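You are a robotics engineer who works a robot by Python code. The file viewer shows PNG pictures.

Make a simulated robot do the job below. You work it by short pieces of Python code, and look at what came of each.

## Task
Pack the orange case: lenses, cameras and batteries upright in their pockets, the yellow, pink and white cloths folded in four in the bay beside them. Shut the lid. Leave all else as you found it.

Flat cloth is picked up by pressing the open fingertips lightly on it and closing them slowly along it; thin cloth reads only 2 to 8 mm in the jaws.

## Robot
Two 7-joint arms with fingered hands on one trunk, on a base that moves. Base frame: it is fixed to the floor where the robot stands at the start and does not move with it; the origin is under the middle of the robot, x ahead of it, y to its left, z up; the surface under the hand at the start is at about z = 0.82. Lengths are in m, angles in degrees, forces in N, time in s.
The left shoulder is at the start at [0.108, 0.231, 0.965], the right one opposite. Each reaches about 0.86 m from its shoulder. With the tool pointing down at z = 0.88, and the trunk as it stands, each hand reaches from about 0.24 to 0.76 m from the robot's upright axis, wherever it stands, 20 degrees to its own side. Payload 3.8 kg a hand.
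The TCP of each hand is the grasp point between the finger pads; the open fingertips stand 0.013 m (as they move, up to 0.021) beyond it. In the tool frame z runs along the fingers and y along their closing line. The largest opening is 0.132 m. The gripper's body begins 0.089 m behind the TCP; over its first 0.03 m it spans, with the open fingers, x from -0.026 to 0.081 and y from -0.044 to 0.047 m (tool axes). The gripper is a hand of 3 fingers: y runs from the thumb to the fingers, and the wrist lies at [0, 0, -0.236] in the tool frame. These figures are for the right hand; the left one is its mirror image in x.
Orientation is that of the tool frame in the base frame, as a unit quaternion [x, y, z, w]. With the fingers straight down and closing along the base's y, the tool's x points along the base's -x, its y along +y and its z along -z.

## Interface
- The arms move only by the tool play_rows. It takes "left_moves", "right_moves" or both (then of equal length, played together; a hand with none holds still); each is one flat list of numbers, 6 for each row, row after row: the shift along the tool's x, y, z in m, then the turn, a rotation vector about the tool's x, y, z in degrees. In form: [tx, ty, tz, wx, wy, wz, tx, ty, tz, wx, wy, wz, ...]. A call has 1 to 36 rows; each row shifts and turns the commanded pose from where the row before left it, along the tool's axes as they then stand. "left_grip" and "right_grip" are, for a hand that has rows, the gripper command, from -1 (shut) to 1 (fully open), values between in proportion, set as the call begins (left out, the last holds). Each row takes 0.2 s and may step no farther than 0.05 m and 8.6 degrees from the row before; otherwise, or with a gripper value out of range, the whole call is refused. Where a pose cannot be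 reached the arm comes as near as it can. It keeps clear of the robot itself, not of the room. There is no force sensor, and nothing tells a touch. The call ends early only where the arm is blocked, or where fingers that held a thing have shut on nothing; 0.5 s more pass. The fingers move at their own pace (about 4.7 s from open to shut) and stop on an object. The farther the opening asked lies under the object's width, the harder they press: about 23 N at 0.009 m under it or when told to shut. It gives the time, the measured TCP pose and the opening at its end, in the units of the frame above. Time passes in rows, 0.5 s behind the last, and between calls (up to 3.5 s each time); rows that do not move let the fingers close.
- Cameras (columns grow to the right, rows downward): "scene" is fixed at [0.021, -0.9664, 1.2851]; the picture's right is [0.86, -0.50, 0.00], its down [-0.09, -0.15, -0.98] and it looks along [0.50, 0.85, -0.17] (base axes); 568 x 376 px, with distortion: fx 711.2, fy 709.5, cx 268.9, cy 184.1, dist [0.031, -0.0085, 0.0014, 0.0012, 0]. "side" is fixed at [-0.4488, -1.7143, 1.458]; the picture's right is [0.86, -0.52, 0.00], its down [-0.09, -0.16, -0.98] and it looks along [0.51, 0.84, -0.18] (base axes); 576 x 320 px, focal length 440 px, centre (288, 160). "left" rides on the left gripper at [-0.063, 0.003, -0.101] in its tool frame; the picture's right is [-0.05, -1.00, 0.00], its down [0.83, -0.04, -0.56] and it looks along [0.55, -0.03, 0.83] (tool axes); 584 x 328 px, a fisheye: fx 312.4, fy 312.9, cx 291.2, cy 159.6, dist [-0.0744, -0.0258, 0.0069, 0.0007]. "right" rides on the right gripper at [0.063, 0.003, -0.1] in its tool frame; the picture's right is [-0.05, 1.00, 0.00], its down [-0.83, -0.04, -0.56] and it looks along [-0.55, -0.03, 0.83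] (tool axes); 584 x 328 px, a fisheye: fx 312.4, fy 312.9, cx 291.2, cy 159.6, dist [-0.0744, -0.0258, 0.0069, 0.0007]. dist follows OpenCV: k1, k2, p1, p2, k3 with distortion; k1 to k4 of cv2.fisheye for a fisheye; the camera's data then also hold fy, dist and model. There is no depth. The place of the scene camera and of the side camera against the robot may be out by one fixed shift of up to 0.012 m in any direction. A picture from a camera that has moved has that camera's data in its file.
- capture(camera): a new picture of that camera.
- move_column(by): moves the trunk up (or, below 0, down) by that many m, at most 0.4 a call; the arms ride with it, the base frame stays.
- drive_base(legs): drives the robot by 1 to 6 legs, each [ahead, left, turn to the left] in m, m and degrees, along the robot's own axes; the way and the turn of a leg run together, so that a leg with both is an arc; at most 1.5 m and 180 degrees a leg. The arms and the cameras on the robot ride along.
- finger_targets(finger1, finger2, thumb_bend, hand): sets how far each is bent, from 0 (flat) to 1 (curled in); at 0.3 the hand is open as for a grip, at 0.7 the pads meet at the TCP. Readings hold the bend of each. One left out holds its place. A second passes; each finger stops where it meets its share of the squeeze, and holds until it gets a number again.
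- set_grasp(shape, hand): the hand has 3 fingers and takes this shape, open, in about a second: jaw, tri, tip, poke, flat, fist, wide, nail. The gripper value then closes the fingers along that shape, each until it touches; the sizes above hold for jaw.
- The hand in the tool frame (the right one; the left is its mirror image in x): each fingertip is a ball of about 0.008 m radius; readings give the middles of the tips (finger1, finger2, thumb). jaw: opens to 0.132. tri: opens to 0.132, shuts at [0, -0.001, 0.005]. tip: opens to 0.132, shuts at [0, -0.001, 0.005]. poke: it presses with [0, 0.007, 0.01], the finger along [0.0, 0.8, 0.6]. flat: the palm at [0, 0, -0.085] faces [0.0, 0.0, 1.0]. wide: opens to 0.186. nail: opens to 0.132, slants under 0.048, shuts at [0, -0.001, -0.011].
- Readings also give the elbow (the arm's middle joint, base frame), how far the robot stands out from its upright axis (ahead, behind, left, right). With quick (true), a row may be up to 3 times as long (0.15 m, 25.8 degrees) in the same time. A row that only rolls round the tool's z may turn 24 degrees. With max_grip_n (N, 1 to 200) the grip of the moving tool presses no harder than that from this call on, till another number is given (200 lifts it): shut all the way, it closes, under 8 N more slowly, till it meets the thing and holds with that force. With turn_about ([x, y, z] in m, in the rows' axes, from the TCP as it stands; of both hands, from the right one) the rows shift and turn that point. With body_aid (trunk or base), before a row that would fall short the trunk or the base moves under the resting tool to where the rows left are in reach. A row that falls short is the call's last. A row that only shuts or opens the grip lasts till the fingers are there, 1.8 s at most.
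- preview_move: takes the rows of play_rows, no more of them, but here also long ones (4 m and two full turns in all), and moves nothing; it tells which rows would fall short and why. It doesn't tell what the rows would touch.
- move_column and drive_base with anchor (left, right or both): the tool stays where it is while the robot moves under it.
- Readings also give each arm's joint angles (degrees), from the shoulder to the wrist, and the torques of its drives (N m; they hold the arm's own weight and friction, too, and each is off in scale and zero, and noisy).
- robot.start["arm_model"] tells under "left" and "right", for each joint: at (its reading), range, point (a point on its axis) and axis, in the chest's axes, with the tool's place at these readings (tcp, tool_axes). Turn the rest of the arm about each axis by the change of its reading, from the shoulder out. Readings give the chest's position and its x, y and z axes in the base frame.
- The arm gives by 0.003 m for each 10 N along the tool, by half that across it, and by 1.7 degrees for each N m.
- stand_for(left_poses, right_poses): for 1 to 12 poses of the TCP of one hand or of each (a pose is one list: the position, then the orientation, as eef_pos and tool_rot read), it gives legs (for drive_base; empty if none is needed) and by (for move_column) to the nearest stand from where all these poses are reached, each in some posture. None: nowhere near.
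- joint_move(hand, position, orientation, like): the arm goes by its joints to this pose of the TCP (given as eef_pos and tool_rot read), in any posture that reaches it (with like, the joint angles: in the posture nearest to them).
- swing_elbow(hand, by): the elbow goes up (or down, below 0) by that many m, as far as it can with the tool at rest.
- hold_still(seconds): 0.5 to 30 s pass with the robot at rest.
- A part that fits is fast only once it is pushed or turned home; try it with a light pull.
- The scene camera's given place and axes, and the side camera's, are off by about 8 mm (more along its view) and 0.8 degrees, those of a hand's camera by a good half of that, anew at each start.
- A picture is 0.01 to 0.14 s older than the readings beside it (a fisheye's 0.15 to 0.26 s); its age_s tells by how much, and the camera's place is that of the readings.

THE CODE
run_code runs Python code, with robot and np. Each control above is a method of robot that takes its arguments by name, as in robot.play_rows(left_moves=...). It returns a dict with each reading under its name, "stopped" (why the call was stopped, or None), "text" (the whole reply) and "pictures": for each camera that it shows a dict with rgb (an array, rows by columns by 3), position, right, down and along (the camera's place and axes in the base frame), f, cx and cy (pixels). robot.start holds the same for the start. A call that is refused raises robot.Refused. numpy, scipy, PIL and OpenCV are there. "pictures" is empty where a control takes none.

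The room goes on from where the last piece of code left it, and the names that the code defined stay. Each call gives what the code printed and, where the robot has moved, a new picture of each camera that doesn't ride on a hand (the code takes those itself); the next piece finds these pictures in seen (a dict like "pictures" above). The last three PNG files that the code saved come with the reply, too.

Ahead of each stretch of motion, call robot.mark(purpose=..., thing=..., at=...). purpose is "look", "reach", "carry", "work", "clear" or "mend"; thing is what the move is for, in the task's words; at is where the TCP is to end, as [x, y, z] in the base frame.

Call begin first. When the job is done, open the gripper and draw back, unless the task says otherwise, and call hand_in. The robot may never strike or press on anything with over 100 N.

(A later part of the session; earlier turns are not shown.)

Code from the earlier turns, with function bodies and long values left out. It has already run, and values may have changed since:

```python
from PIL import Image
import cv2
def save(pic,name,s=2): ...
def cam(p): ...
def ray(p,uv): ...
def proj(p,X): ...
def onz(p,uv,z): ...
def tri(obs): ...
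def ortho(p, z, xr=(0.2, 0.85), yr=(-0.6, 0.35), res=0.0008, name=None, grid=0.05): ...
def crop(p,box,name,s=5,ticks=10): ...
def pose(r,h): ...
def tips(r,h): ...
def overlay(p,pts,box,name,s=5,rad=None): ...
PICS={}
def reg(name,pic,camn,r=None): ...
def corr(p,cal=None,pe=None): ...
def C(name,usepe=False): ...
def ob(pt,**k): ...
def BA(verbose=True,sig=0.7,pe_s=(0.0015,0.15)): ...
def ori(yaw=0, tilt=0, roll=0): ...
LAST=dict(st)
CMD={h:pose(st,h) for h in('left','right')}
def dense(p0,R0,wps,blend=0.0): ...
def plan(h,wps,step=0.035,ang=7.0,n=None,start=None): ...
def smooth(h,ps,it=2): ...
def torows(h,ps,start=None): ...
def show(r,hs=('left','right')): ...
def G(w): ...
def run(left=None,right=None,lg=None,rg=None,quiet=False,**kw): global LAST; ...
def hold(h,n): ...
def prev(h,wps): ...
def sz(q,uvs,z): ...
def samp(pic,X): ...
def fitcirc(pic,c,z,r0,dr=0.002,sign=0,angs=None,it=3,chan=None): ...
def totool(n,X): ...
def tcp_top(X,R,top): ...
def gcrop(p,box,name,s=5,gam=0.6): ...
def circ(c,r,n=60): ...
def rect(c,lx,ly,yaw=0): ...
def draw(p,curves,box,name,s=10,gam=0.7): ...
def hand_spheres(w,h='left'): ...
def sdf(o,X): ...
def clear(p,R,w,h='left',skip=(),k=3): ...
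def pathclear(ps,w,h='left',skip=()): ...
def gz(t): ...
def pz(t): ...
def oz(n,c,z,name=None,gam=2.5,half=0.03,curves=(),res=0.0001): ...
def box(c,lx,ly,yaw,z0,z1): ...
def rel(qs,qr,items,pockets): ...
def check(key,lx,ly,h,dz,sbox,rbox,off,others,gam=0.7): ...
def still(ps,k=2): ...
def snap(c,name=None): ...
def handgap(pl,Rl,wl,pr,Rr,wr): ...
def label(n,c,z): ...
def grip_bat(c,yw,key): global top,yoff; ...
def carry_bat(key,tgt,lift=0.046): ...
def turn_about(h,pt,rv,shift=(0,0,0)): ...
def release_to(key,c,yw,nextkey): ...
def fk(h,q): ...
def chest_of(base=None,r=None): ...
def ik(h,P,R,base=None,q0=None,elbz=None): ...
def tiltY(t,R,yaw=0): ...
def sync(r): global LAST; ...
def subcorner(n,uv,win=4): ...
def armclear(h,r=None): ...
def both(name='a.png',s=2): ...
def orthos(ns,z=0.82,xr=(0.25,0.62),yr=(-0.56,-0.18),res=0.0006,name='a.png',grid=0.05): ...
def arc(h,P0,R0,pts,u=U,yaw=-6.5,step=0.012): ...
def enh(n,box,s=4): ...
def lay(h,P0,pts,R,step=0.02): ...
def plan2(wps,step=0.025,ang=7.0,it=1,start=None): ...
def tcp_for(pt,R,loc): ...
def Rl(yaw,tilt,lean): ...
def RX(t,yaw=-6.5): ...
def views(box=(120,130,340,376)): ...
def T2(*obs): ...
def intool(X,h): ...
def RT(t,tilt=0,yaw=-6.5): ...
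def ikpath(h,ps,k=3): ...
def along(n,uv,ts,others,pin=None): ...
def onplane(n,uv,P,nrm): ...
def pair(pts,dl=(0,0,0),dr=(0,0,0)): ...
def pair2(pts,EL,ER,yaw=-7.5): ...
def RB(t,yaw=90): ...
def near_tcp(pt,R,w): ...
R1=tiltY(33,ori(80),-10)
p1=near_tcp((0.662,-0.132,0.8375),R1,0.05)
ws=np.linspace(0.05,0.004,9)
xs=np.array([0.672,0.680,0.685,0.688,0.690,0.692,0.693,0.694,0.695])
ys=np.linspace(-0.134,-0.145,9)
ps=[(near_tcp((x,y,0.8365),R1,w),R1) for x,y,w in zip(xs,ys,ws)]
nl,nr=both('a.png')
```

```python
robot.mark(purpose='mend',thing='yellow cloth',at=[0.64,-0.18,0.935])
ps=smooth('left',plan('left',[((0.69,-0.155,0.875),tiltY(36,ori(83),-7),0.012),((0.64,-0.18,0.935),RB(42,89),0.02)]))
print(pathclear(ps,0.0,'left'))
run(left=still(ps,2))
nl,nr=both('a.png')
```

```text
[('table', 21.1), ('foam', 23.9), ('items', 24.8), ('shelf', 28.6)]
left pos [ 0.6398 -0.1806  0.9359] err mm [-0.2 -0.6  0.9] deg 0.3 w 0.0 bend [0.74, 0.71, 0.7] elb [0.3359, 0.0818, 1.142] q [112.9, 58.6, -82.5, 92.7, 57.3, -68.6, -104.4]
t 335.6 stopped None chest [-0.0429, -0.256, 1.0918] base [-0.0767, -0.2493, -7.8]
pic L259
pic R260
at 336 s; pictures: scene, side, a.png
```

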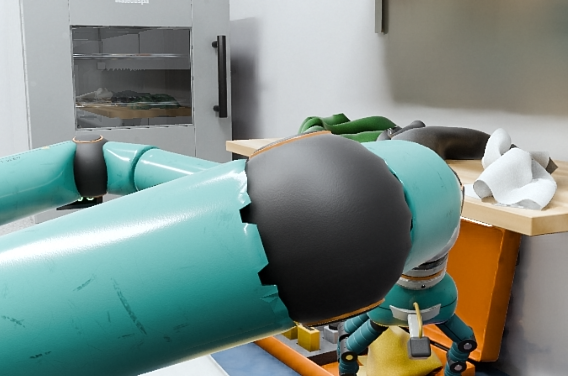

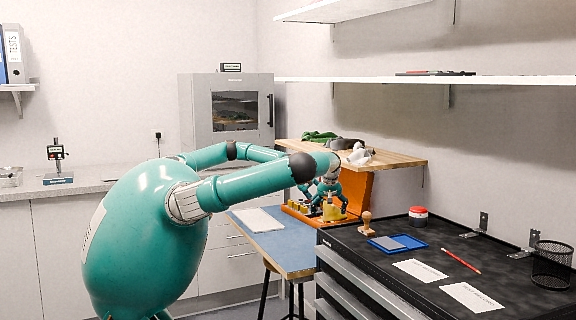

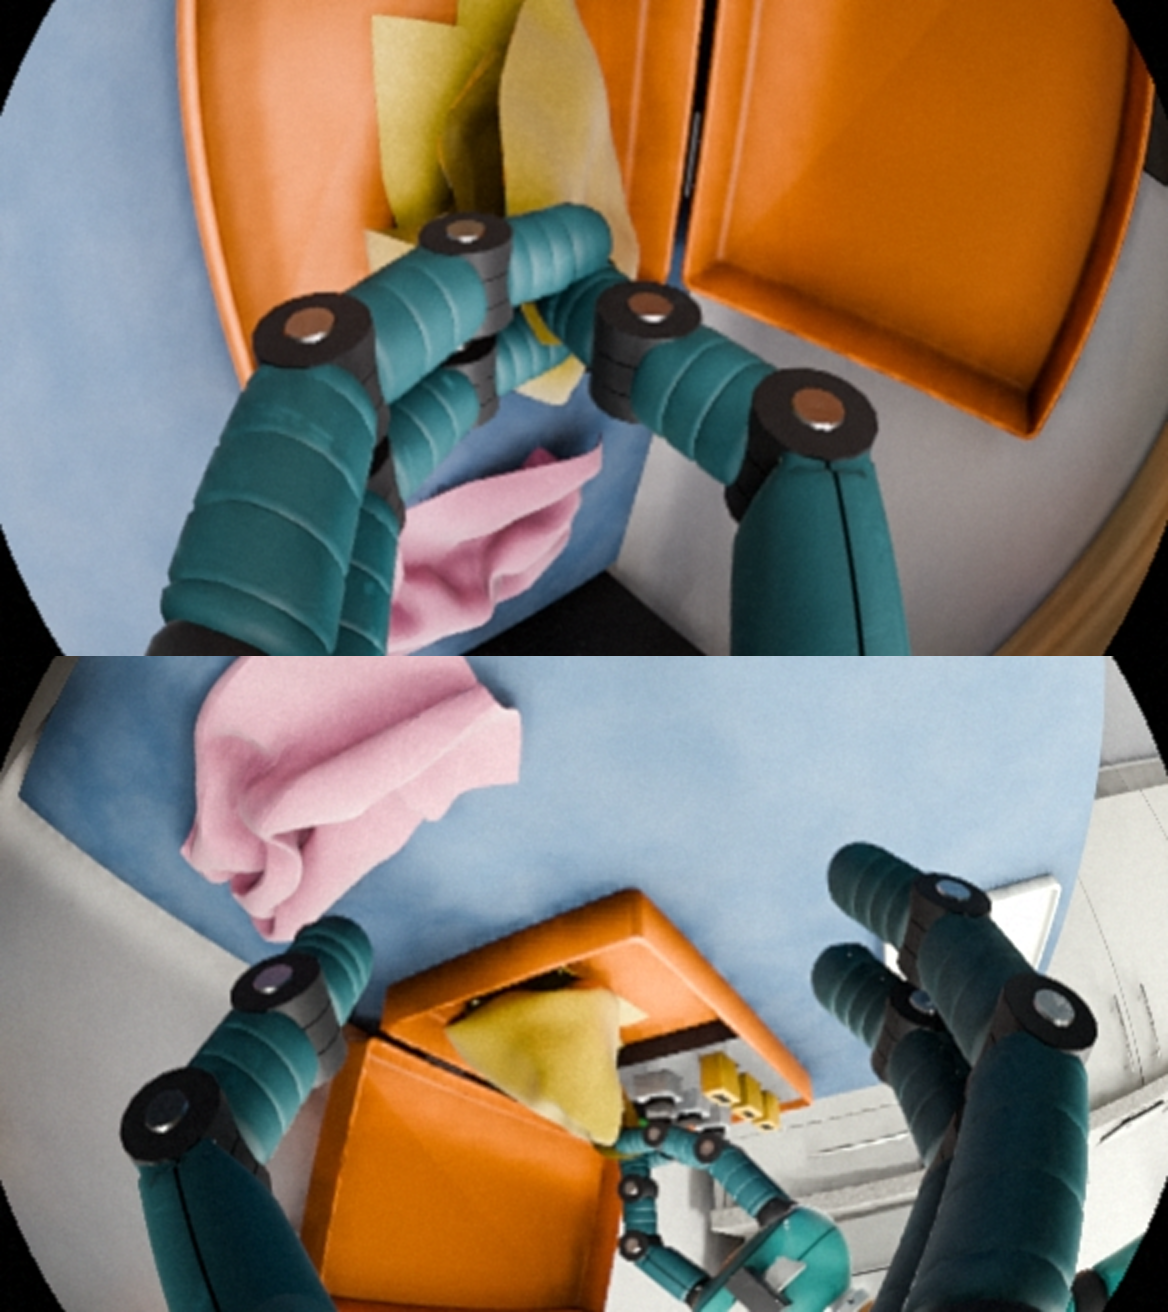

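```python
wps=[((0.56,-0.205,0.985),RB(36,88),(0.46,-0.41,0.985),RX(42,-25),0.03),
     ((0.47,-0.21,1.08),RB(20,86),(0.40,-0.39,1.0),RX(62,-15),0.03),
     ((0.42,-0.19,1.175),RT(0,4),(0.375,-0.37,1.0),RX(78,-10),0.03)]
L,Rr=plan2(wps,ang=6)
print(len(L),pathclear(L,0,'left'),pathclear(Rr,0.06,'right'))
print(ikpath('left',L,4));print(ikpath('right',Rr,4))
print(robot.preview_move(left_moves=torows('left',L),right_moves=torows('right',Rr))['text'][:400])
for k in ['L218','R219','L220','R221']:
    if k in PICS: print(k,PICS[k]['r']['left_eef_pos'],PICS[k]['r']['right_eef_pos'])
for k,v in PICS.items():
    if k[0]=='R' and int(k[1:])>150: print(k,v['r']['t'],np.round(v['r']['left_eef_pos'],3),v['r']['left_grip_width'],np.round(v['r']['right_eef_pos'],3),v['r']['right_grip_width'],pose(v['r'],'right')[1].apply([0,0,1]).round(2),np.round(v['r']['right_elbow'],2))
```

```text
13 [('shelf', 41.2), ('wallF', 73.6), ('items', 94.3), ('wallR', 98.7)] [('chest', 32.4), ('shelf', 52.4), ('stamp', 88.7), ('table', 114.4)]
[(3, [120, 61, -79, 104, 68, -81, -101], 0.0, [0.328, 0.083, 1.179]), (7, [128, 61, -72, 102, 90, -94, -106], 0.0, [0.317, 0.076, 1.22]), (11, [136, 59, -67, 88, 109, -110, -114], 0.0, [0.306, 0.06, 1.257]), (12, [138, 58, -66, 83, 113, -115, -115], 0.0, [0.302, 0.053, 1.267])]
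[(3, [121, 76, -89, 104, 124, -44, -119], 0.0, [0.163, -0.741, 1.189]), (7, [105, 83, -77, 112, 140, -36, -142], 0.0, [0.125, -0.775, 1.152]), (11, [83, 82, -60, 115, 159, -34, -166], 0.0, [0.109, -0.789, 1.095]), (12, [78, 81, -56, 115, 162, -34, -172], 0.0, [0.107, -0.789, 1.078])]
every row is in reach
left fingertips at the last pose, as now bent (base frame): [[0.422, -0.18, 1.172], [0.415, -0.203, 1.169], [0.423, -0.192, 1.173]]
right fingertips at the last pose, as now bent (base frame): [[0.322, -0.359, 0.988], [0.324, -0.354, 1.011], [0.428, -0.375, 1.0]]
R151 185.4 [ 0.51  -0.212  0.833] 0.0 [ 0.481 -0.453  0.892] 0.0357 [-0.04  0.01 -1.  ] [ 0.27 -0.64  1.06]
R153 187.3 [ 0.508 -0.238  0.846] 0.0 [ 0.481 -0.453  0.892] 0.0357 [-0.04  0.01 -1.  ] [ 0.27 -0.64  1.06]
R155 188.6 [ 0.495 -0.236  0.916] 0.0 [ 0.481 -0.453  0.892] 0.0357 [-0.04  0.01 -1.  ] [ 0.27 -0.64  1.06]
R159 191.9 [ 0.509 -0.238  0.837] 0.0 [ 0.481 -0.453  0.892] 0.0357 [-0.04  0.01 -1.  ] [ 0.27 -0.64  1.06]
R161 194.0 [ 0.513 -0.222  0.836] 0.0288 [ 0.481 -0.453  0.892] 0.0357 [-0.04  0.01 -1.  ] [ 0.27 -0.64  1.06]
R163 197.3 [ 0.509 -0.236  0.832] 0.0063 [ 0.481 -0.453  0.892] 0.0357 [-0.04  0.01 -1.  ] [ 0.27 -0.64  1.06]
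R165 199.0 [ 0.49  -0.241  0.921] 0.006 [ 0.481 -0.453  0.892] 0.0357 [-0.04  0.01 -1.  ] [ 0.27 -0.64  1.06]
R168 212.8 [ 0.42  -0.191  1.171] 0.005 [ 0.4   -0.369  0.98 ] 0.0595 [ 0.3   0.83 -0.47] [ 0.12 -0.78  1.12]
R172 217.1 [ 0.42  -0.191  1.172] 0.0047 [ 0.4  -0.37  0.98] 0.0595 [ 0.3   0.83 -0.47] [ 0.12 -0.78  1.12]
R175 220.5 [ 0.42  -0.191  1.171] 0.0045 [ 0.427 -0.283  1.013] 0.0465 [ 0.46  0.87 -0.18] [ 0.18 -0.74  1.15]
R178 224.1 [ 0.42  -0.191  1.171] 0.0045 [ 0.44  -0.238  0.999] 0.0465 [ 0.63  0.76 -0.14] [ 0.23 -0.66  1.2 ]
R181 226.4 [ 0.421 -0.191  1.171] 0.0045 [ 0.449 -0.21   0.999] 0.0 [ 0.63  0.76 -0.14] [ 0.25 -0.64  1.2 ]
R183 233.0 [ 0.429 -0.25   1.05 ] 0.0035 [ 0.429 -0.339  1.2  ] 0.0 [ 0.38  0.05 -0.92] [ 0.19 -0.59  1.33]
R186 236.9 [ 0.43  -0.184  1.   ] 0.0467 [ 0.429 -0.339  1.2  ] 0.0 [ 0.38  0.05 -0.92] [ 0.19 -0.59  1.33]
R189 241.0 [ 0.43  -0.185  1.   ] 0.0467 [ 0.44  -0.37   1.195] 0.0 [ 0.26 -0.53 -0.8 ] [ 0.2  -0.48  1.34]
R192 244.6 [ 0.4   -0.337  1.01 ] 0.0343 [ 0.453 -0.419  1.196] 0.0 [ 0.12 -0.57 -0.81] [ 0.21 -0.48  1.33]
R195 250.2 [ 0.444 -0.386  1.008] 0.0283 [ 0.452 -0.42   1.196] 0.0 [ 0.12 -0.57 -0.81] [ 0.21 -0.48  1.33]
R198 252.3 [ 0.462 -0.419  1.008] 0.0283 [ 0.452 -0.42   1.196] 0.0 [ 0.12 -0.57 -0.81] [ 0.21 -0.48  1.33]
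R201 255.7 [ 0.463 -0.422  1.008] 0.0285 [ 0.453 -0.419  1.195] 0.0 [ 0.12 -0.57 -0.81] [ 0.21 -0.48  1.33]
R204 257.8 [ 0.475 -0.42   1.007] 0.0 [ 0.453 -0.419  1.195] 0.0 [ 0.12 -0.57 -0.81] [ 0.21 -0.48  1.33]
R207 262.7 [ 0.344 -0.239  1.112] 0.0 [ 0.32  -0.444  1.111] 0.0 [ 0.01  0.14 -0.99] [ 0.14 -0.71  1.29]
R211 266.4 [ 0.414 -0.39   1.009] 0.0 [ 0.434 -0.424  1.196] 0.0 [ 0.21 -0.51 -0.83] [ 0.19 -0.53  1.34]
R214 269.2 [ 0.42  -0.394  1.005] 0.012 [ 0.434 -0.424  1.196] 0.0 [ 0.21 -0.51 -0.83] [ 0.19 -0.53  1.34]
R217 276.4 [ 0.4   -0.31   1.066] 0.0 [ 0.4   -0.439  1.171] 0.0 [ 0.18 -0.26 -0.95] [ 0.17 -0.61  1.33]
R220 283.1 [ 0.349 -0.24   1.111] 0.0 [ 0.325 -0.444  1.111] 0.0 [ 0.01  0.09 -1.  ] [ 0.14 -0.7   1.29]
R224 287.6 [ 0.518 -0.26   0.935] 0.0 [ 0.494 -0.462  0.938] 0.0 [ 0.34  0.01 -0.94] [ 0.21 -0.68  1.22]
R226 290.9 [ 0.396 -0.235  0.842] 0.0 [ 0.37  -0.437  0.844] 0.0 [ 0.5  -0.03 -0.87] [ 0.21 -0.69  1.19]
R228 293.9 [ 0.381 -0.234  0.896] 0.0253 [ 0.355 -0.435  0.897] 0.026 [ 0.18  0.01 -0.98] [ 0.19 -0.69  1.23]
R230 296.9 [ 0.399 -0.442  0.858] 0.0435 [ 0.33  -0.6    1.031] 0.026 [ 0. -0. -1.] [ 0.08 -0.77  1.24]
R236 309.0 [ 0.409 -0.345  0.94 ] 0.008 [ 0.33  -0.6    1.031] 0.026 [ 0. -0. -1.] [ 0.08 -0.77  1.24]
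R239 312.7 [ 0.529 -0.191  1.055] 0.006 [ 0.33  -0.6    1.031] 0.026 [ 0. -0. -1.] [ 0.08 -0.77  1.24]
R242 316.4 [ 0.529 -0.191  1.055] 0.006 [ 0.509 -0.41   0.96 ] 0.0872 [ 0.24  0.38 -0.89] [ 0.22 -0.68  1.21]
R245 321.5 [ 0.764 -0.186  0.923] 0.006 [ 0.509 -0.41   0.96 ] 0.0872 [ 0.24  0.38 -0.89] [ 0.22 -0.68  1.21]
R247 323.8 [ 0.699 -0.176  0.849] 0.006 [ 0.509 -0.41   0.96 ] 0.0872 [ 0.24  0.38 -0.89] [ 0.22 -0.68  1.21]
R249 323.8 [ 0.699 -0.176  0.849] 0.006 [ 0.509 -0.41   0.96 ] 0.0872 [ 0.24  0.38 -0.89] [ 0.22 -0.68  1.21]
R252 326.9 [ 0.687 -0.176  0.847] 0.0345 [ 0.509 -0.41   0.96 ] 0.0872 [ 0.24  0.38 -0.89] [ 0.22 -0.68  1.21]
R254 328.4 [ 0.671 -0.191  0.906] 0.0495 [ 0.509 -0.41   0.96 ] 0.0872 [ 0.24  0.38 -0.89] [ 0.22 -0.68  1.21]
R256 330.3 [ 0.686 -0.137  0.86 ] 0.0495 [ 0.509 -0.41   0.96 ] 0.0872 [ 0.24  0.38 -0.89] [ 0.22 -0.68  1.21]
R258 332.9 [ 0.7   -0.147  0.847] 0.0 [ 0.509 -0.41   0.96 ] 0.0872 [ 0.24  0.38 -0.89] [ 0.22 -0.68  1.21]
R260 335.6 [ 0.64  -0.181  0.936] 0.0 [ 0.509 -0.41   0.96 ] 0.0872 [ 0.24  0.38 -0.89] [ 0.22 -0.68  1.21]
at 340 s; pictures: scene, side
```

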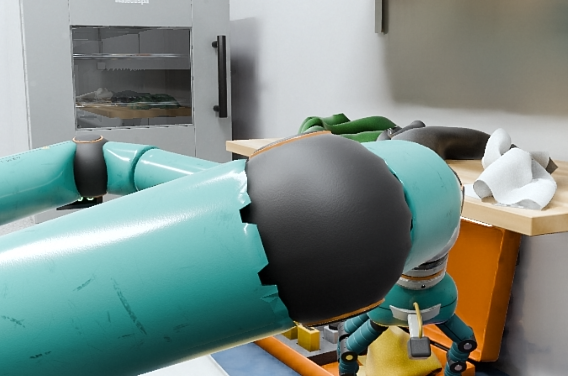

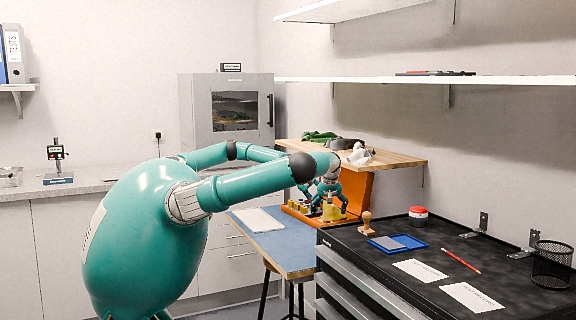

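```python
robot.mark(purpose='mend',thing='yellow cloth',at=[0.42,-0.2,1.175])
wps=[((0.56,-0.205,0.985),RB(38,88),(0.47,-0.41,0.975),RX(40,-28),0.024),
     ((0.47,-0.21,1.08),RB(26,86),(0.42,-0.40,0.985),RX(56,-22),0.026),
     ((0.42,-0.20,1.175),RT(0,16),(0.39,-0.385,0.99),RX(68,-18),0.026)]
L,Rr=plan2(wps,ang=6)
print(len(L),pathclear(L,0,'left'),pathclear(Rr,0.06,'right'))
run(left=still(L,3),right=still(Rr,3),rg=G(0.045))
print(armclear('right'),armclear('left'))
nl,nr,s=views((140,130,360,376))
```

```text
13 [('shelf', 43.2), ('wallF', 73.4), ('items', 94.3), ('wallR', 98.5)] [('chest', 27.6), ('shelf', 51.0), ('stamp', 105.9), ('table', 126.3)]
left pos [ 0.4195 -0.2014  1.1758] err mm [-0.5 -1.4  0.8] deg 0.1 w 0.0 bend [0.74, 0.71, 0.7] elb [0.2863, 0.071, 1.2831] q [142.7, 61.8, -70.8, 94.5, 108.4, -105.4, -110.8]
right pos [ 0.3899 -0.3854  0.9902] err mm [-0.1 -0.4  0.2] deg 0.4 w 0.0452 bend [0.57, 0.57, 0.56] elb [0.1021, -0.7908, 1.119] q [89.4, 85.5, -66.0, 119.0, 147.1, -27.6, -152.2]
t 343.4 stopped None chest [-0.0433, -0.2562, 1.0923] base [-0.0767, -0.2493, -7.8]
{'chest': 0.081} {}
pic L261
pic R262
pic S263
at 344 s; pictures: scene, side, a.png, b.png
```

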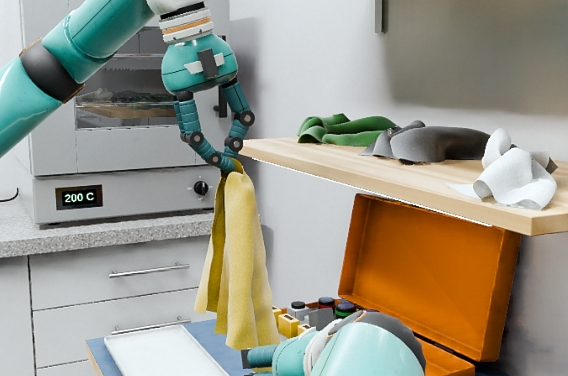

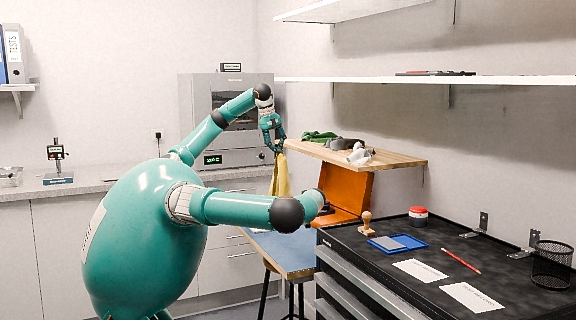

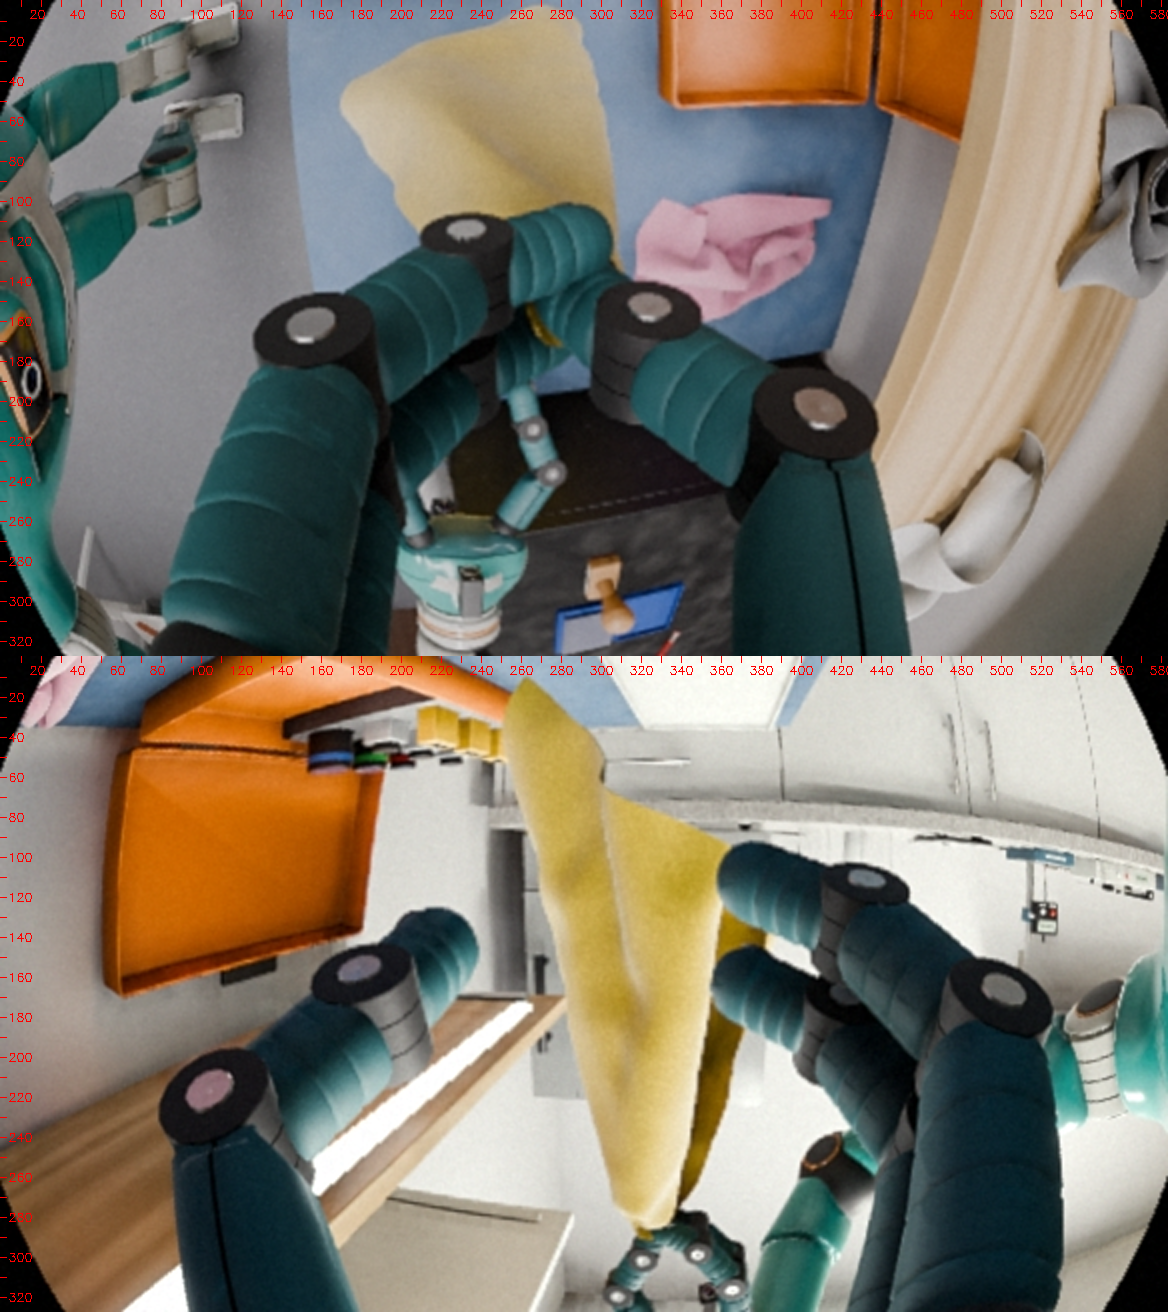

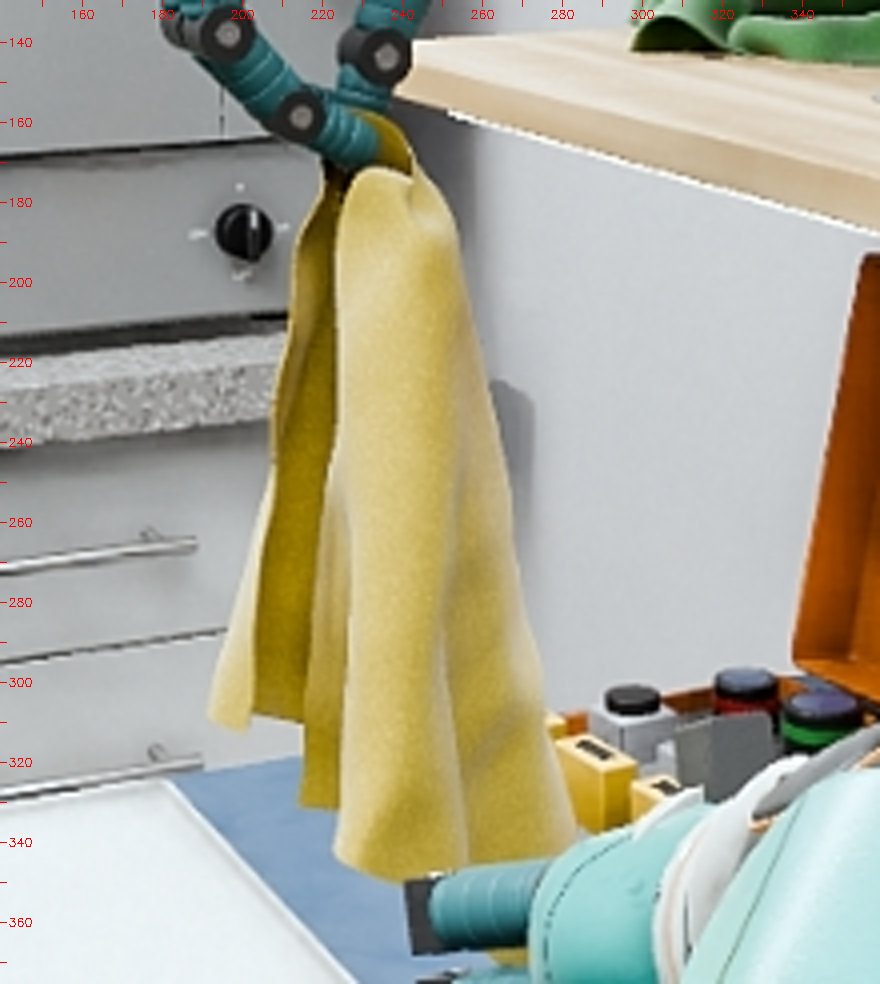

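```python
Image.fromarray(enh('R262',(240,0,420,200),5)).save('a.png')
Image.fromarray(enh('S263',(180,270,300,376),9)).save('b.png')
pin=CMD['left'][0]
print('C2');along('S263',[(215,331)],np.arange(0.84,0.98,0.02),['R262','L261'],pin)
print('C1');along('S263',[(201.5,312)],np.arange(0.84,0.98,0.02),['R262','L261'],pin)
print('lobe');along('S263',[(226,344)],np.arange(0.82,0.96,0.02),['R262','L261'],pin)
```

```text
C2
0.84 [ 0.3697 -0.2559  0.9843] [[378.0, 110.0], [190.0, 105.0]] 0.205
0.86 [ 0.3781 -0.2392  0.9772] [[369.0, 100.0], [195.0, 86.0]] 0.206
0.88 [ 0.3864 -0.2225  0.97  ] [[361.0, 92.0], [200.0, 67.0]] 0.209
0.9 [ 0.3947 -0.2058  0.9628] [[354.0, 84.0], [206.0, 48.0]] 0.214
0.92 [ 0.4031 -0.1891  0.9557] [[347.0, 77.0], [212.0, 30.0]] 0.22
0.94 [ 0.4114 -0.1724  0.9485] [[342.0, 72.0], [217.0, 13.0]] 0.228
0.96 [ 0.4198 -0.1557  0.9414] [[336.0, 66.0], [223.0, -3.0]] 0.238
0.98 [ 0.4281 -0.139   0.9342] [[332.0, 62.0], [229.0, -19.0]] 0.249
C1
0.84 [ 0.3596 -0.2425  1.0051] [[392.0, 135.0], [177.0, 104.0]] 0.185
0.86 [ 0.3677 -0.2254  0.9984] [[383.0, 125.0], [182.0, 83.0]] 0.186
0.88 [ 0.3758 -0.2084  0.9918] [[375.0, 115.0], [187.0, 62.0]] 0.189
0.9 [ 0.3839 -0.1914  0.9851] [[367.0, 107.0], [193.0, 42.0]] 0.193
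0.92 [ 0.392  -0.1744  0.9784] [[361.0, 100.0], [199.0, 22.0]] 0.2
0.94 [ 0.4001 -0.1573  0.9718] [[355.0, 93.0], [205.0, 3.0]] 0.209
0.96 [ 0.4082 -0.1403  0.9651] [[350.0, 88.0], [212.0, -14.0]] 0.219
0.98 [ 0.4163 -0.1233  0.9584] [[345.0, 83.0], [218.0, -31.0]] 0.23
lobe
0.82 [ 0.3696 -0.2829  0.9778] [[376.0, 103.0], [195.0, 126.0]] 0.22
0.84 [ 0.3782 -0.2664  0.9703] [[365.0, 92.0], [200.0, 107.0]] 0.219
0.86 [ 0.3867 -0.25    0.9628] [[356.0, 82.0], [205.0, 89.0]] 0.221
0.88 [ 0.3953 -0.2335  0.9553] [[348.0, 74.0], [210.0, 71.0]] 0.224
0.9 [ 0.4038 -0.217   0.9478] [[341.0, 67.0], [215.0, 53.0]] 0.228
0.92 [ 0.4123 -0.2006  0.9403] [[335.0, 61.0], [221.0, 36.0]] 0.235
0.94 [ 0.4209 -0.1841  0.9329] [[330.0, 56.0], [226.0, 20.0]] 0.243
0.96 [ 0.4294 -0.1677  0.9254] [[325.0, 51.0], [232.0, 4.0]] 0.252
at 344 s; pictures: a.png, b.png
```

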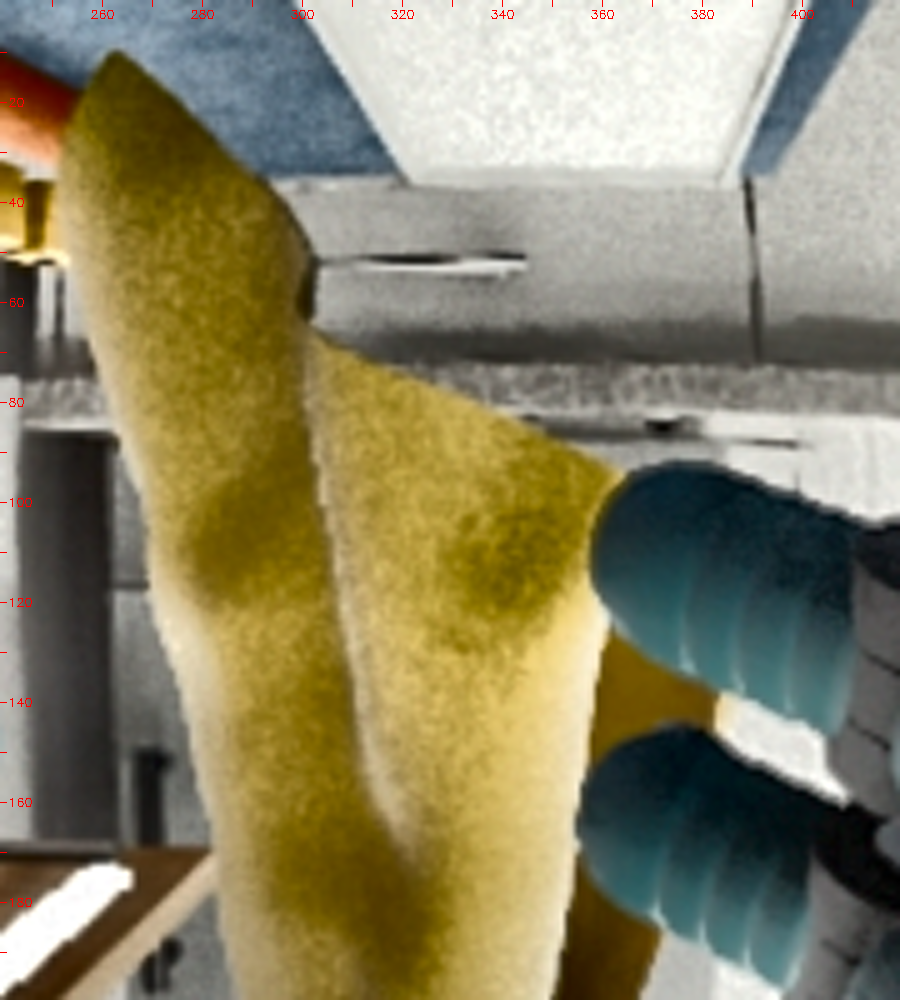

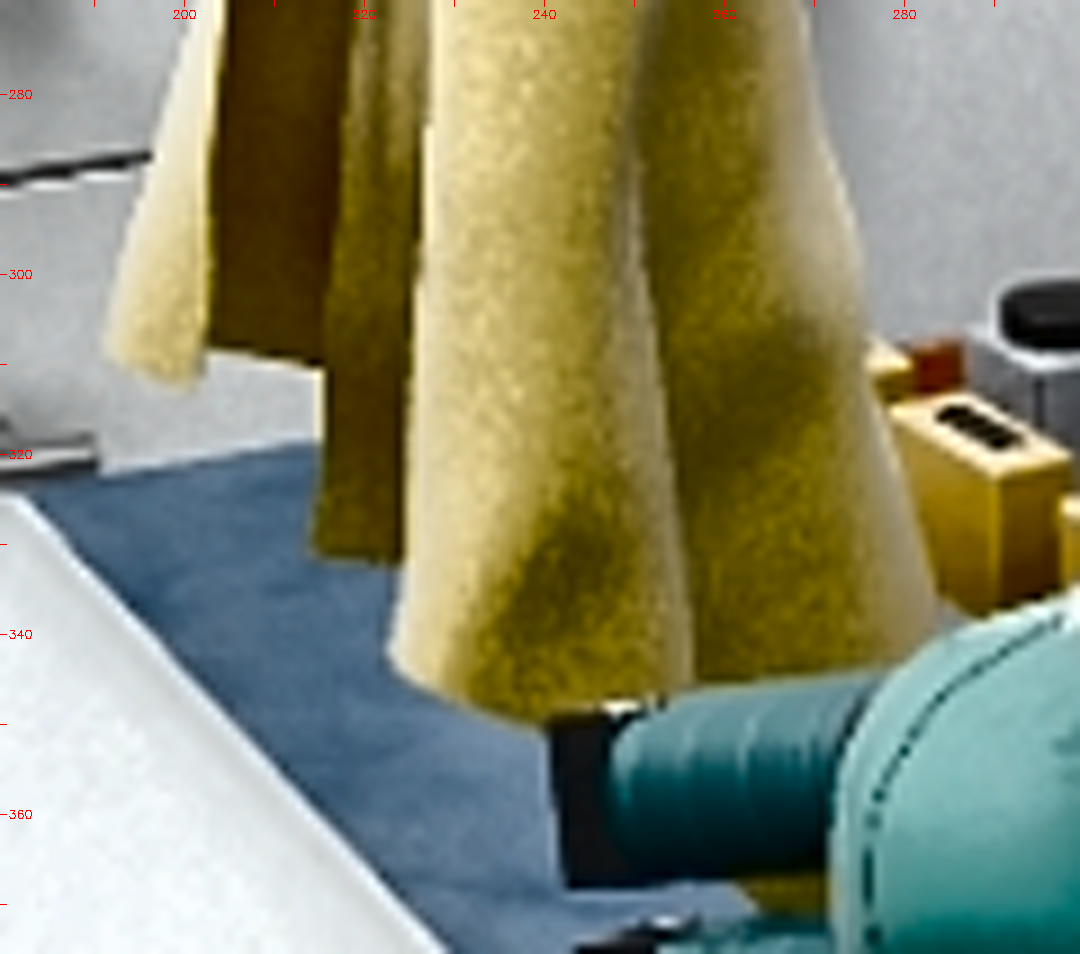

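```python
robot.mark(purpose='mend',thing='yellow cloth',at=[0.42,-0.2,1.195])
RLh=tiltY(16,ori(83.5+55),-6.5)
L,Rr=plan2([((0.42,-0.20,1.195),RLh,(0.385,-0.36,1.0),RX(80,-14),0.02)],ang=7)
print(len(L),pathclear(L,0,'left'),pathclear(Rr,0.05,'right'),ikpath('left',L,9))
run(left=still(L,5),right=still(Rr,5))
print(armclear('right'),armclear('left'))
nl,nr,s=views((140,130,360,376))
```

```text
8 [('shelf', 133.5), ('upper', 182.5), ('tray', 334.4), ('table', 344.1)] [('chest', 39.1), ('stamp', 99.9), ('table', 110.2), ('shelf', 159.2)] [(7, [148, 62, -76, 91, 111, -104, -59], 0.0, [0.273, 0.069, 1.302])]
left pos [ 0.4197 -0.2014  1.1955] err mm [-0.3 -1.4  0.5] deg 0.3 w 0.0 bend [0.74, 0.71, 0.7] elb [0.2761, 0.0672, 1.2989] q [146.9, 61.3, -74.4, 91.0, 110.7, -105.3, -58.4]
right pos [ 0.3844 -0.3601  0.9999] err mm [-0.6 -0.1 -0.1] deg 0.4 w 0.0452 bend [0.57, 0.57, 0.56] elb [0.106, -0.7851, 1.035] q [67.7, 74.6, -42.9, 116.3, 147.5, -31.3, -158.8]
t 346.9 stopped None chest [-0.0435, -0.2561, 1.0933] base [-0.0768, -0.2493, -7.8]
{'chest': 0.043, 'stamp': 0.098} {}
pic L264
pic R265
pic S266
at 348 s; pictures: scene, side, a.png, b.png
```

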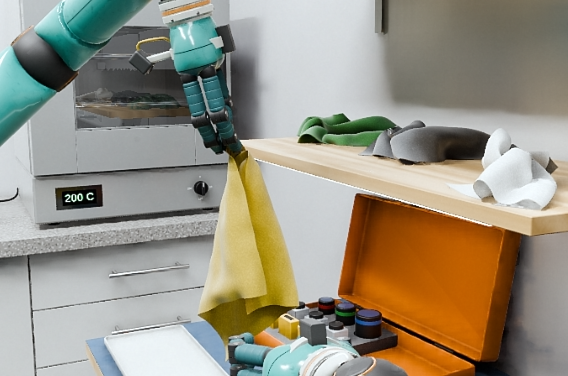

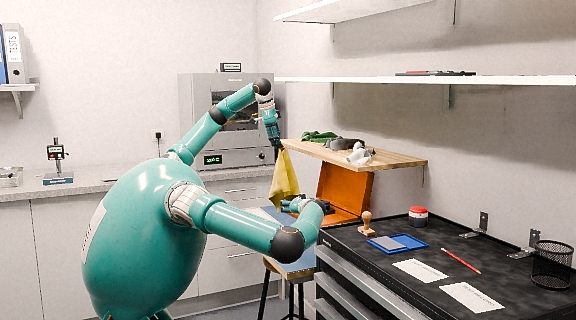

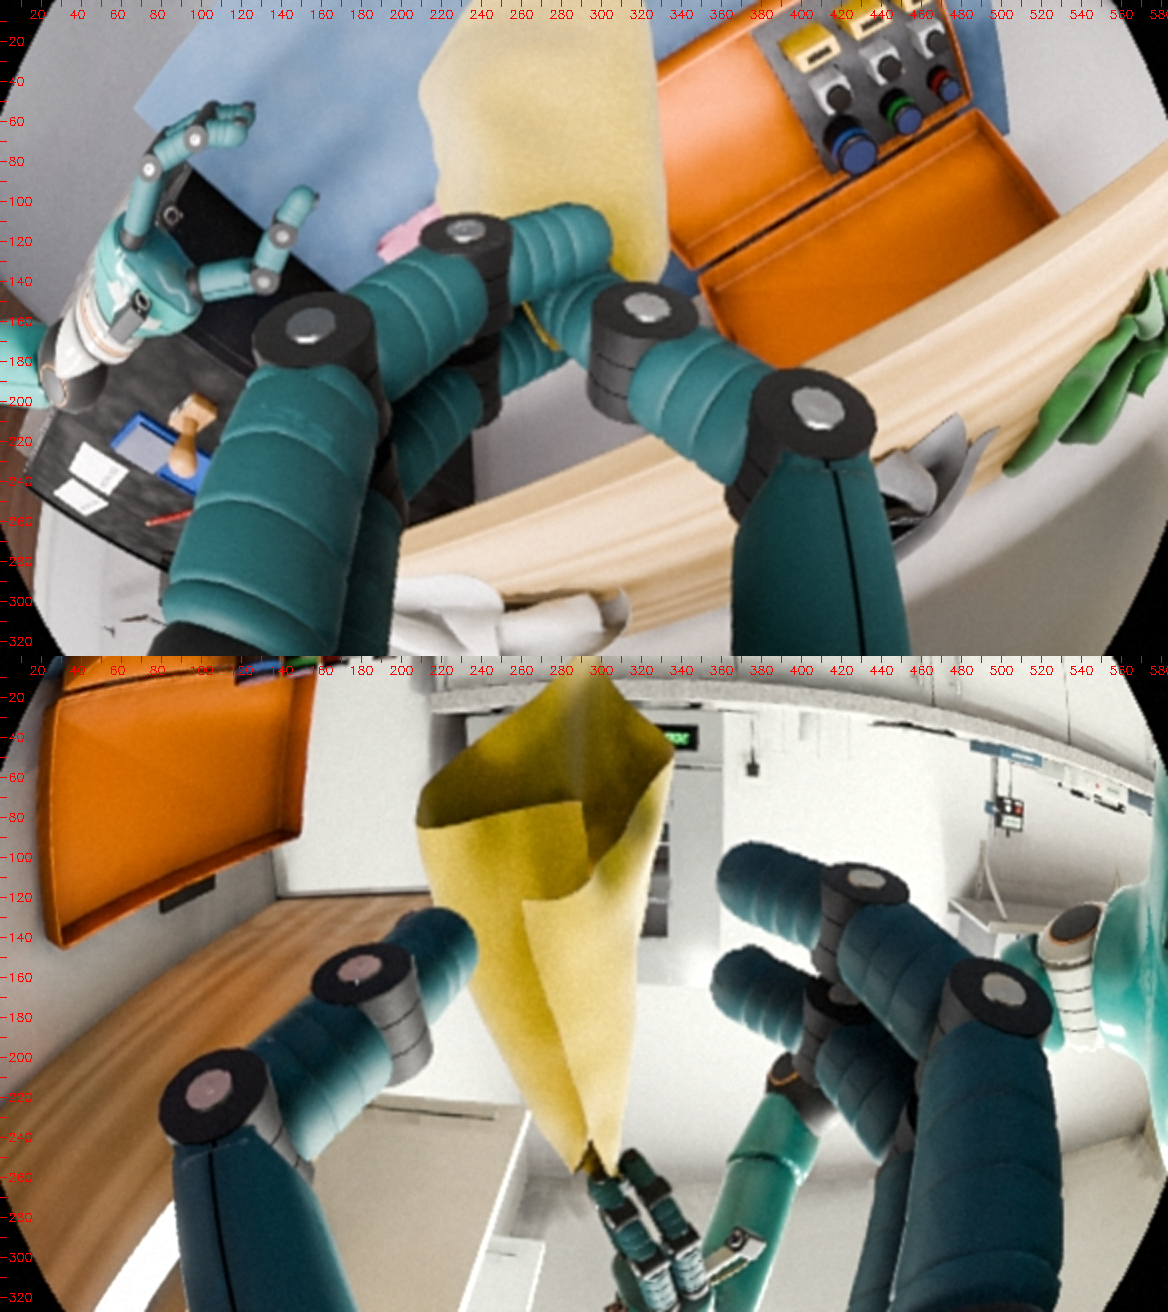

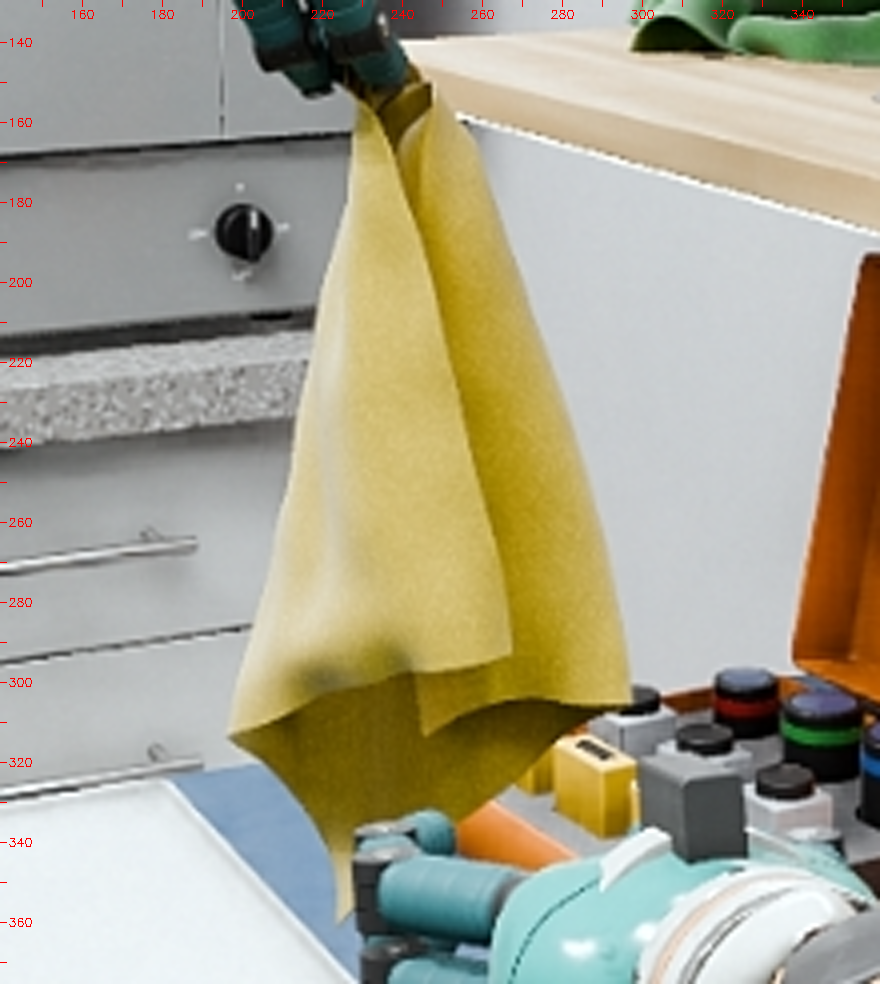

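```python
nr=snap('right');s=snap('scene')
Image.fromarray(np.hstack([enh(nr,(200,30,345,170),5),cv2.resize(enh(s,(190,260,305,370),6),(730,700))])).save('a.png')
print('C1');c1=T2((s,(267,293)),(nr,(260.5,122)))
print('C2');c2=T2((s,(245.5,313)),(nr,(290,72)))
print('lobeL');T2((s,(197,313)),(nr,(336,50)))
print('lobeR');T2((s,(297,305)),(nr,(207,84)))
for uv in [(255,296),(243,297.5),(230,300),(218,304)]:
    print(uv);along(s,[uv],np.arange(0.80,0.90,0.015),[nr])
```

```text
pic R267
pic S268
C1
[ 0.4351 -0.2663  1.0214] [0.0011, 0.0011]
C2
[ 0.4204 -0.2378  0.9907] [0.0001, 0.0001]
lobeL
[ 0.391  -0.1683  0.9775] [0.0029, 0.0029]
lobeR
[ 0.4822 -0.2563  0.9946] [0.0003, 0.0003]
(255, 296)
0.8 [ 0.3983 -0.2996  1.0333] [[304.0, 159.0]] 
0.815 [ 0.4054 -0.2873  1.0286] [[297.0, 143.0]] 
0.83 [ 0.4125 -0.2749  1.0238] [[290.0, 130.0]] 
0.845 [ 0.4196 -0.2626  1.0191] [[284.0, 117.0]] 
0.86 [ 0.4267 -0.2503  1.0144] [[279.0, 106.0]] 
0.875 [ 0.4338 -0.2379  1.0097] [[275.0, 96.0]] 
0.89 [ 0.4409 -0.2256  1.005 ] [[270.0, 87.0]] 
(243, 297.5)
0.8 [ 0.3865 -0.2934  1.032 ] [[325.0, 154.0]] 
0.815 [ 0.3934 -0.281   1.0272] [[317.0, 139.0]] 
0.83 [ 0.4002 -0.2685  1.0225] [[310.0, 125.0]] 
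0.845 [ 0.4071 -0.2561  1.0177] [[304.0, 113.0]] 
0.86 [ 0.414  -0.2436  1.013 ] [[298.0, 102.0]] 
0.875 [ 0.4209 -0.2312  1.0082] [[293.0, 92.0]] 
0.89 [ 0.4278 -0.2187  1.0035] [[288.0, 84.0]] 
(230, 300)
0.8 [ 0.3734 -0.2872  1.0297] [[348.0, 148.0]] 
0.815 [ 0.3801 -0.2747  1.0249] [[339.0, 133.0]] 
0.83 [ 0.3867 -0.2621  1.0201] [[331.0, 120.0]] 
0.845 [ 0.3933 -0.2495  1.0153] [[324.0, 108.0]] 
0.86 [ 0.4    -0.237   1.0106] [[318.0, 97.0]] 
0.875 [ 0.4066 -0.2244  1.0058] [[312.0, 88.0]] 
0.89 [ 0.4132 -0.2118  1.001 ] [[307.0, 79.0]] 
(218, 304)
0.8 [ 0.361  -0.2823  1.026 ] [[368.0, 140.0]] 
0.815 [ 0.3674 -0.2696  1.0211] [[359.0, 126.0]] 
0.83 [ 0.3738 -0.2569  1.0162] [[351.0, 113.0]] 
0.845 [ 0.3802 -0.2443  1.0114] [[343.0, 101.0]] 
0.86 [ 0.3866 -0.2316  1.0065] [[336.0, 91.0]] 
0.875 [ 0.393  -0.2189  1.0017] [[330.0, 82.0]] 
0.89 [ 0.3994 -0.2063  0.9968] [[324.0, 74.0]]
at 351 s; pictures: a.png
```

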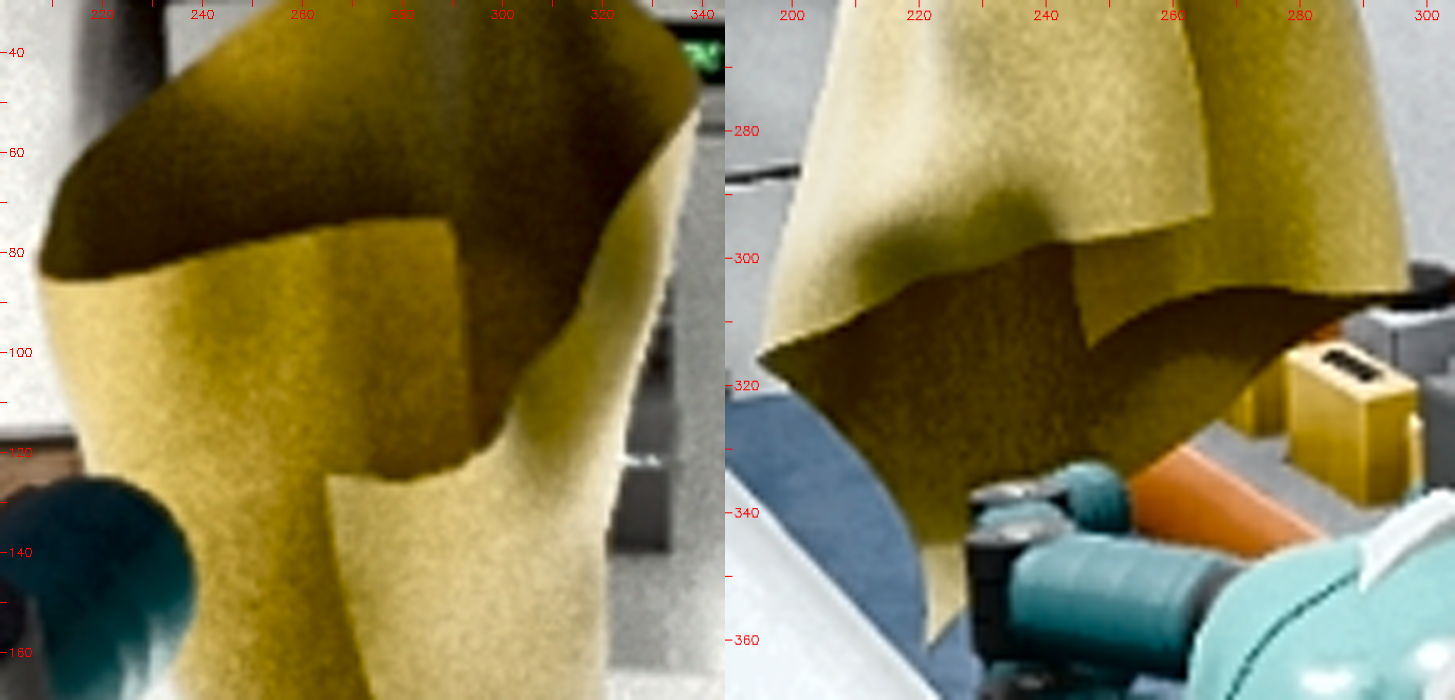

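```python
robot.mark(purpose='reach',thing='yellow cloth corner',at=[0.352,-0.315,1.036])
RLh=tiltY(16,ori(67),-6.5)
L,Rr=plan2([((0.42,-0.20,1.195),RLh,(0.352,-0.315,1.036),RX(84,-10),0.02)],ang=7)
print(len(L),pathclear(Rr,0.05,'right'),ikpath('right',Rr,19))
run(left=still(L,6),right=still(Rr,6),rg=G(0.03))
print(armclear('right'),armclear('left'))
nl,nr,s=views((140,130,360,376))
```

```text
11 [('chest', 42.4), ('stamp', 103.2), ('table', 112.7), ('shelf', 162.0)] [(10, [72, 72, -44, 123, 147, -26, -155], 0.0, [0.122, -0.777, 1.037])]
left pos [ 0.4194 -0.2012  1.1958] err mm [-0.6 -1.2  0.8] deg 0.4 w 0.0 bend [0.74, 0.71, 0.7] elb [0.2809, 0.065, 1.2919] q [145.2, 60.8, -71.3, 90.7, 109.4, -107.3, -129.0]
right pos [ 0.3509 -0.3149  1.0357] err mm [-1.1  0.1 -0.3] deg 0.3 w 0.03 bend [0.61, 0.61, 0.61] elb [0.12, -0.7691, 1.0] q [65.0, 67.1, -33.8, 122.6, 132.3, -31.3, -141.8]
t 354.3 stopped None chest [-0.0433, -0.2562, 1.0921] base [-0.0768, -0.2493, -7.8]
{'chest': 0.072} {}
pic L269
pic R270
pic S271
at 354 s; pictures: scene, side, a.png, b.png
```

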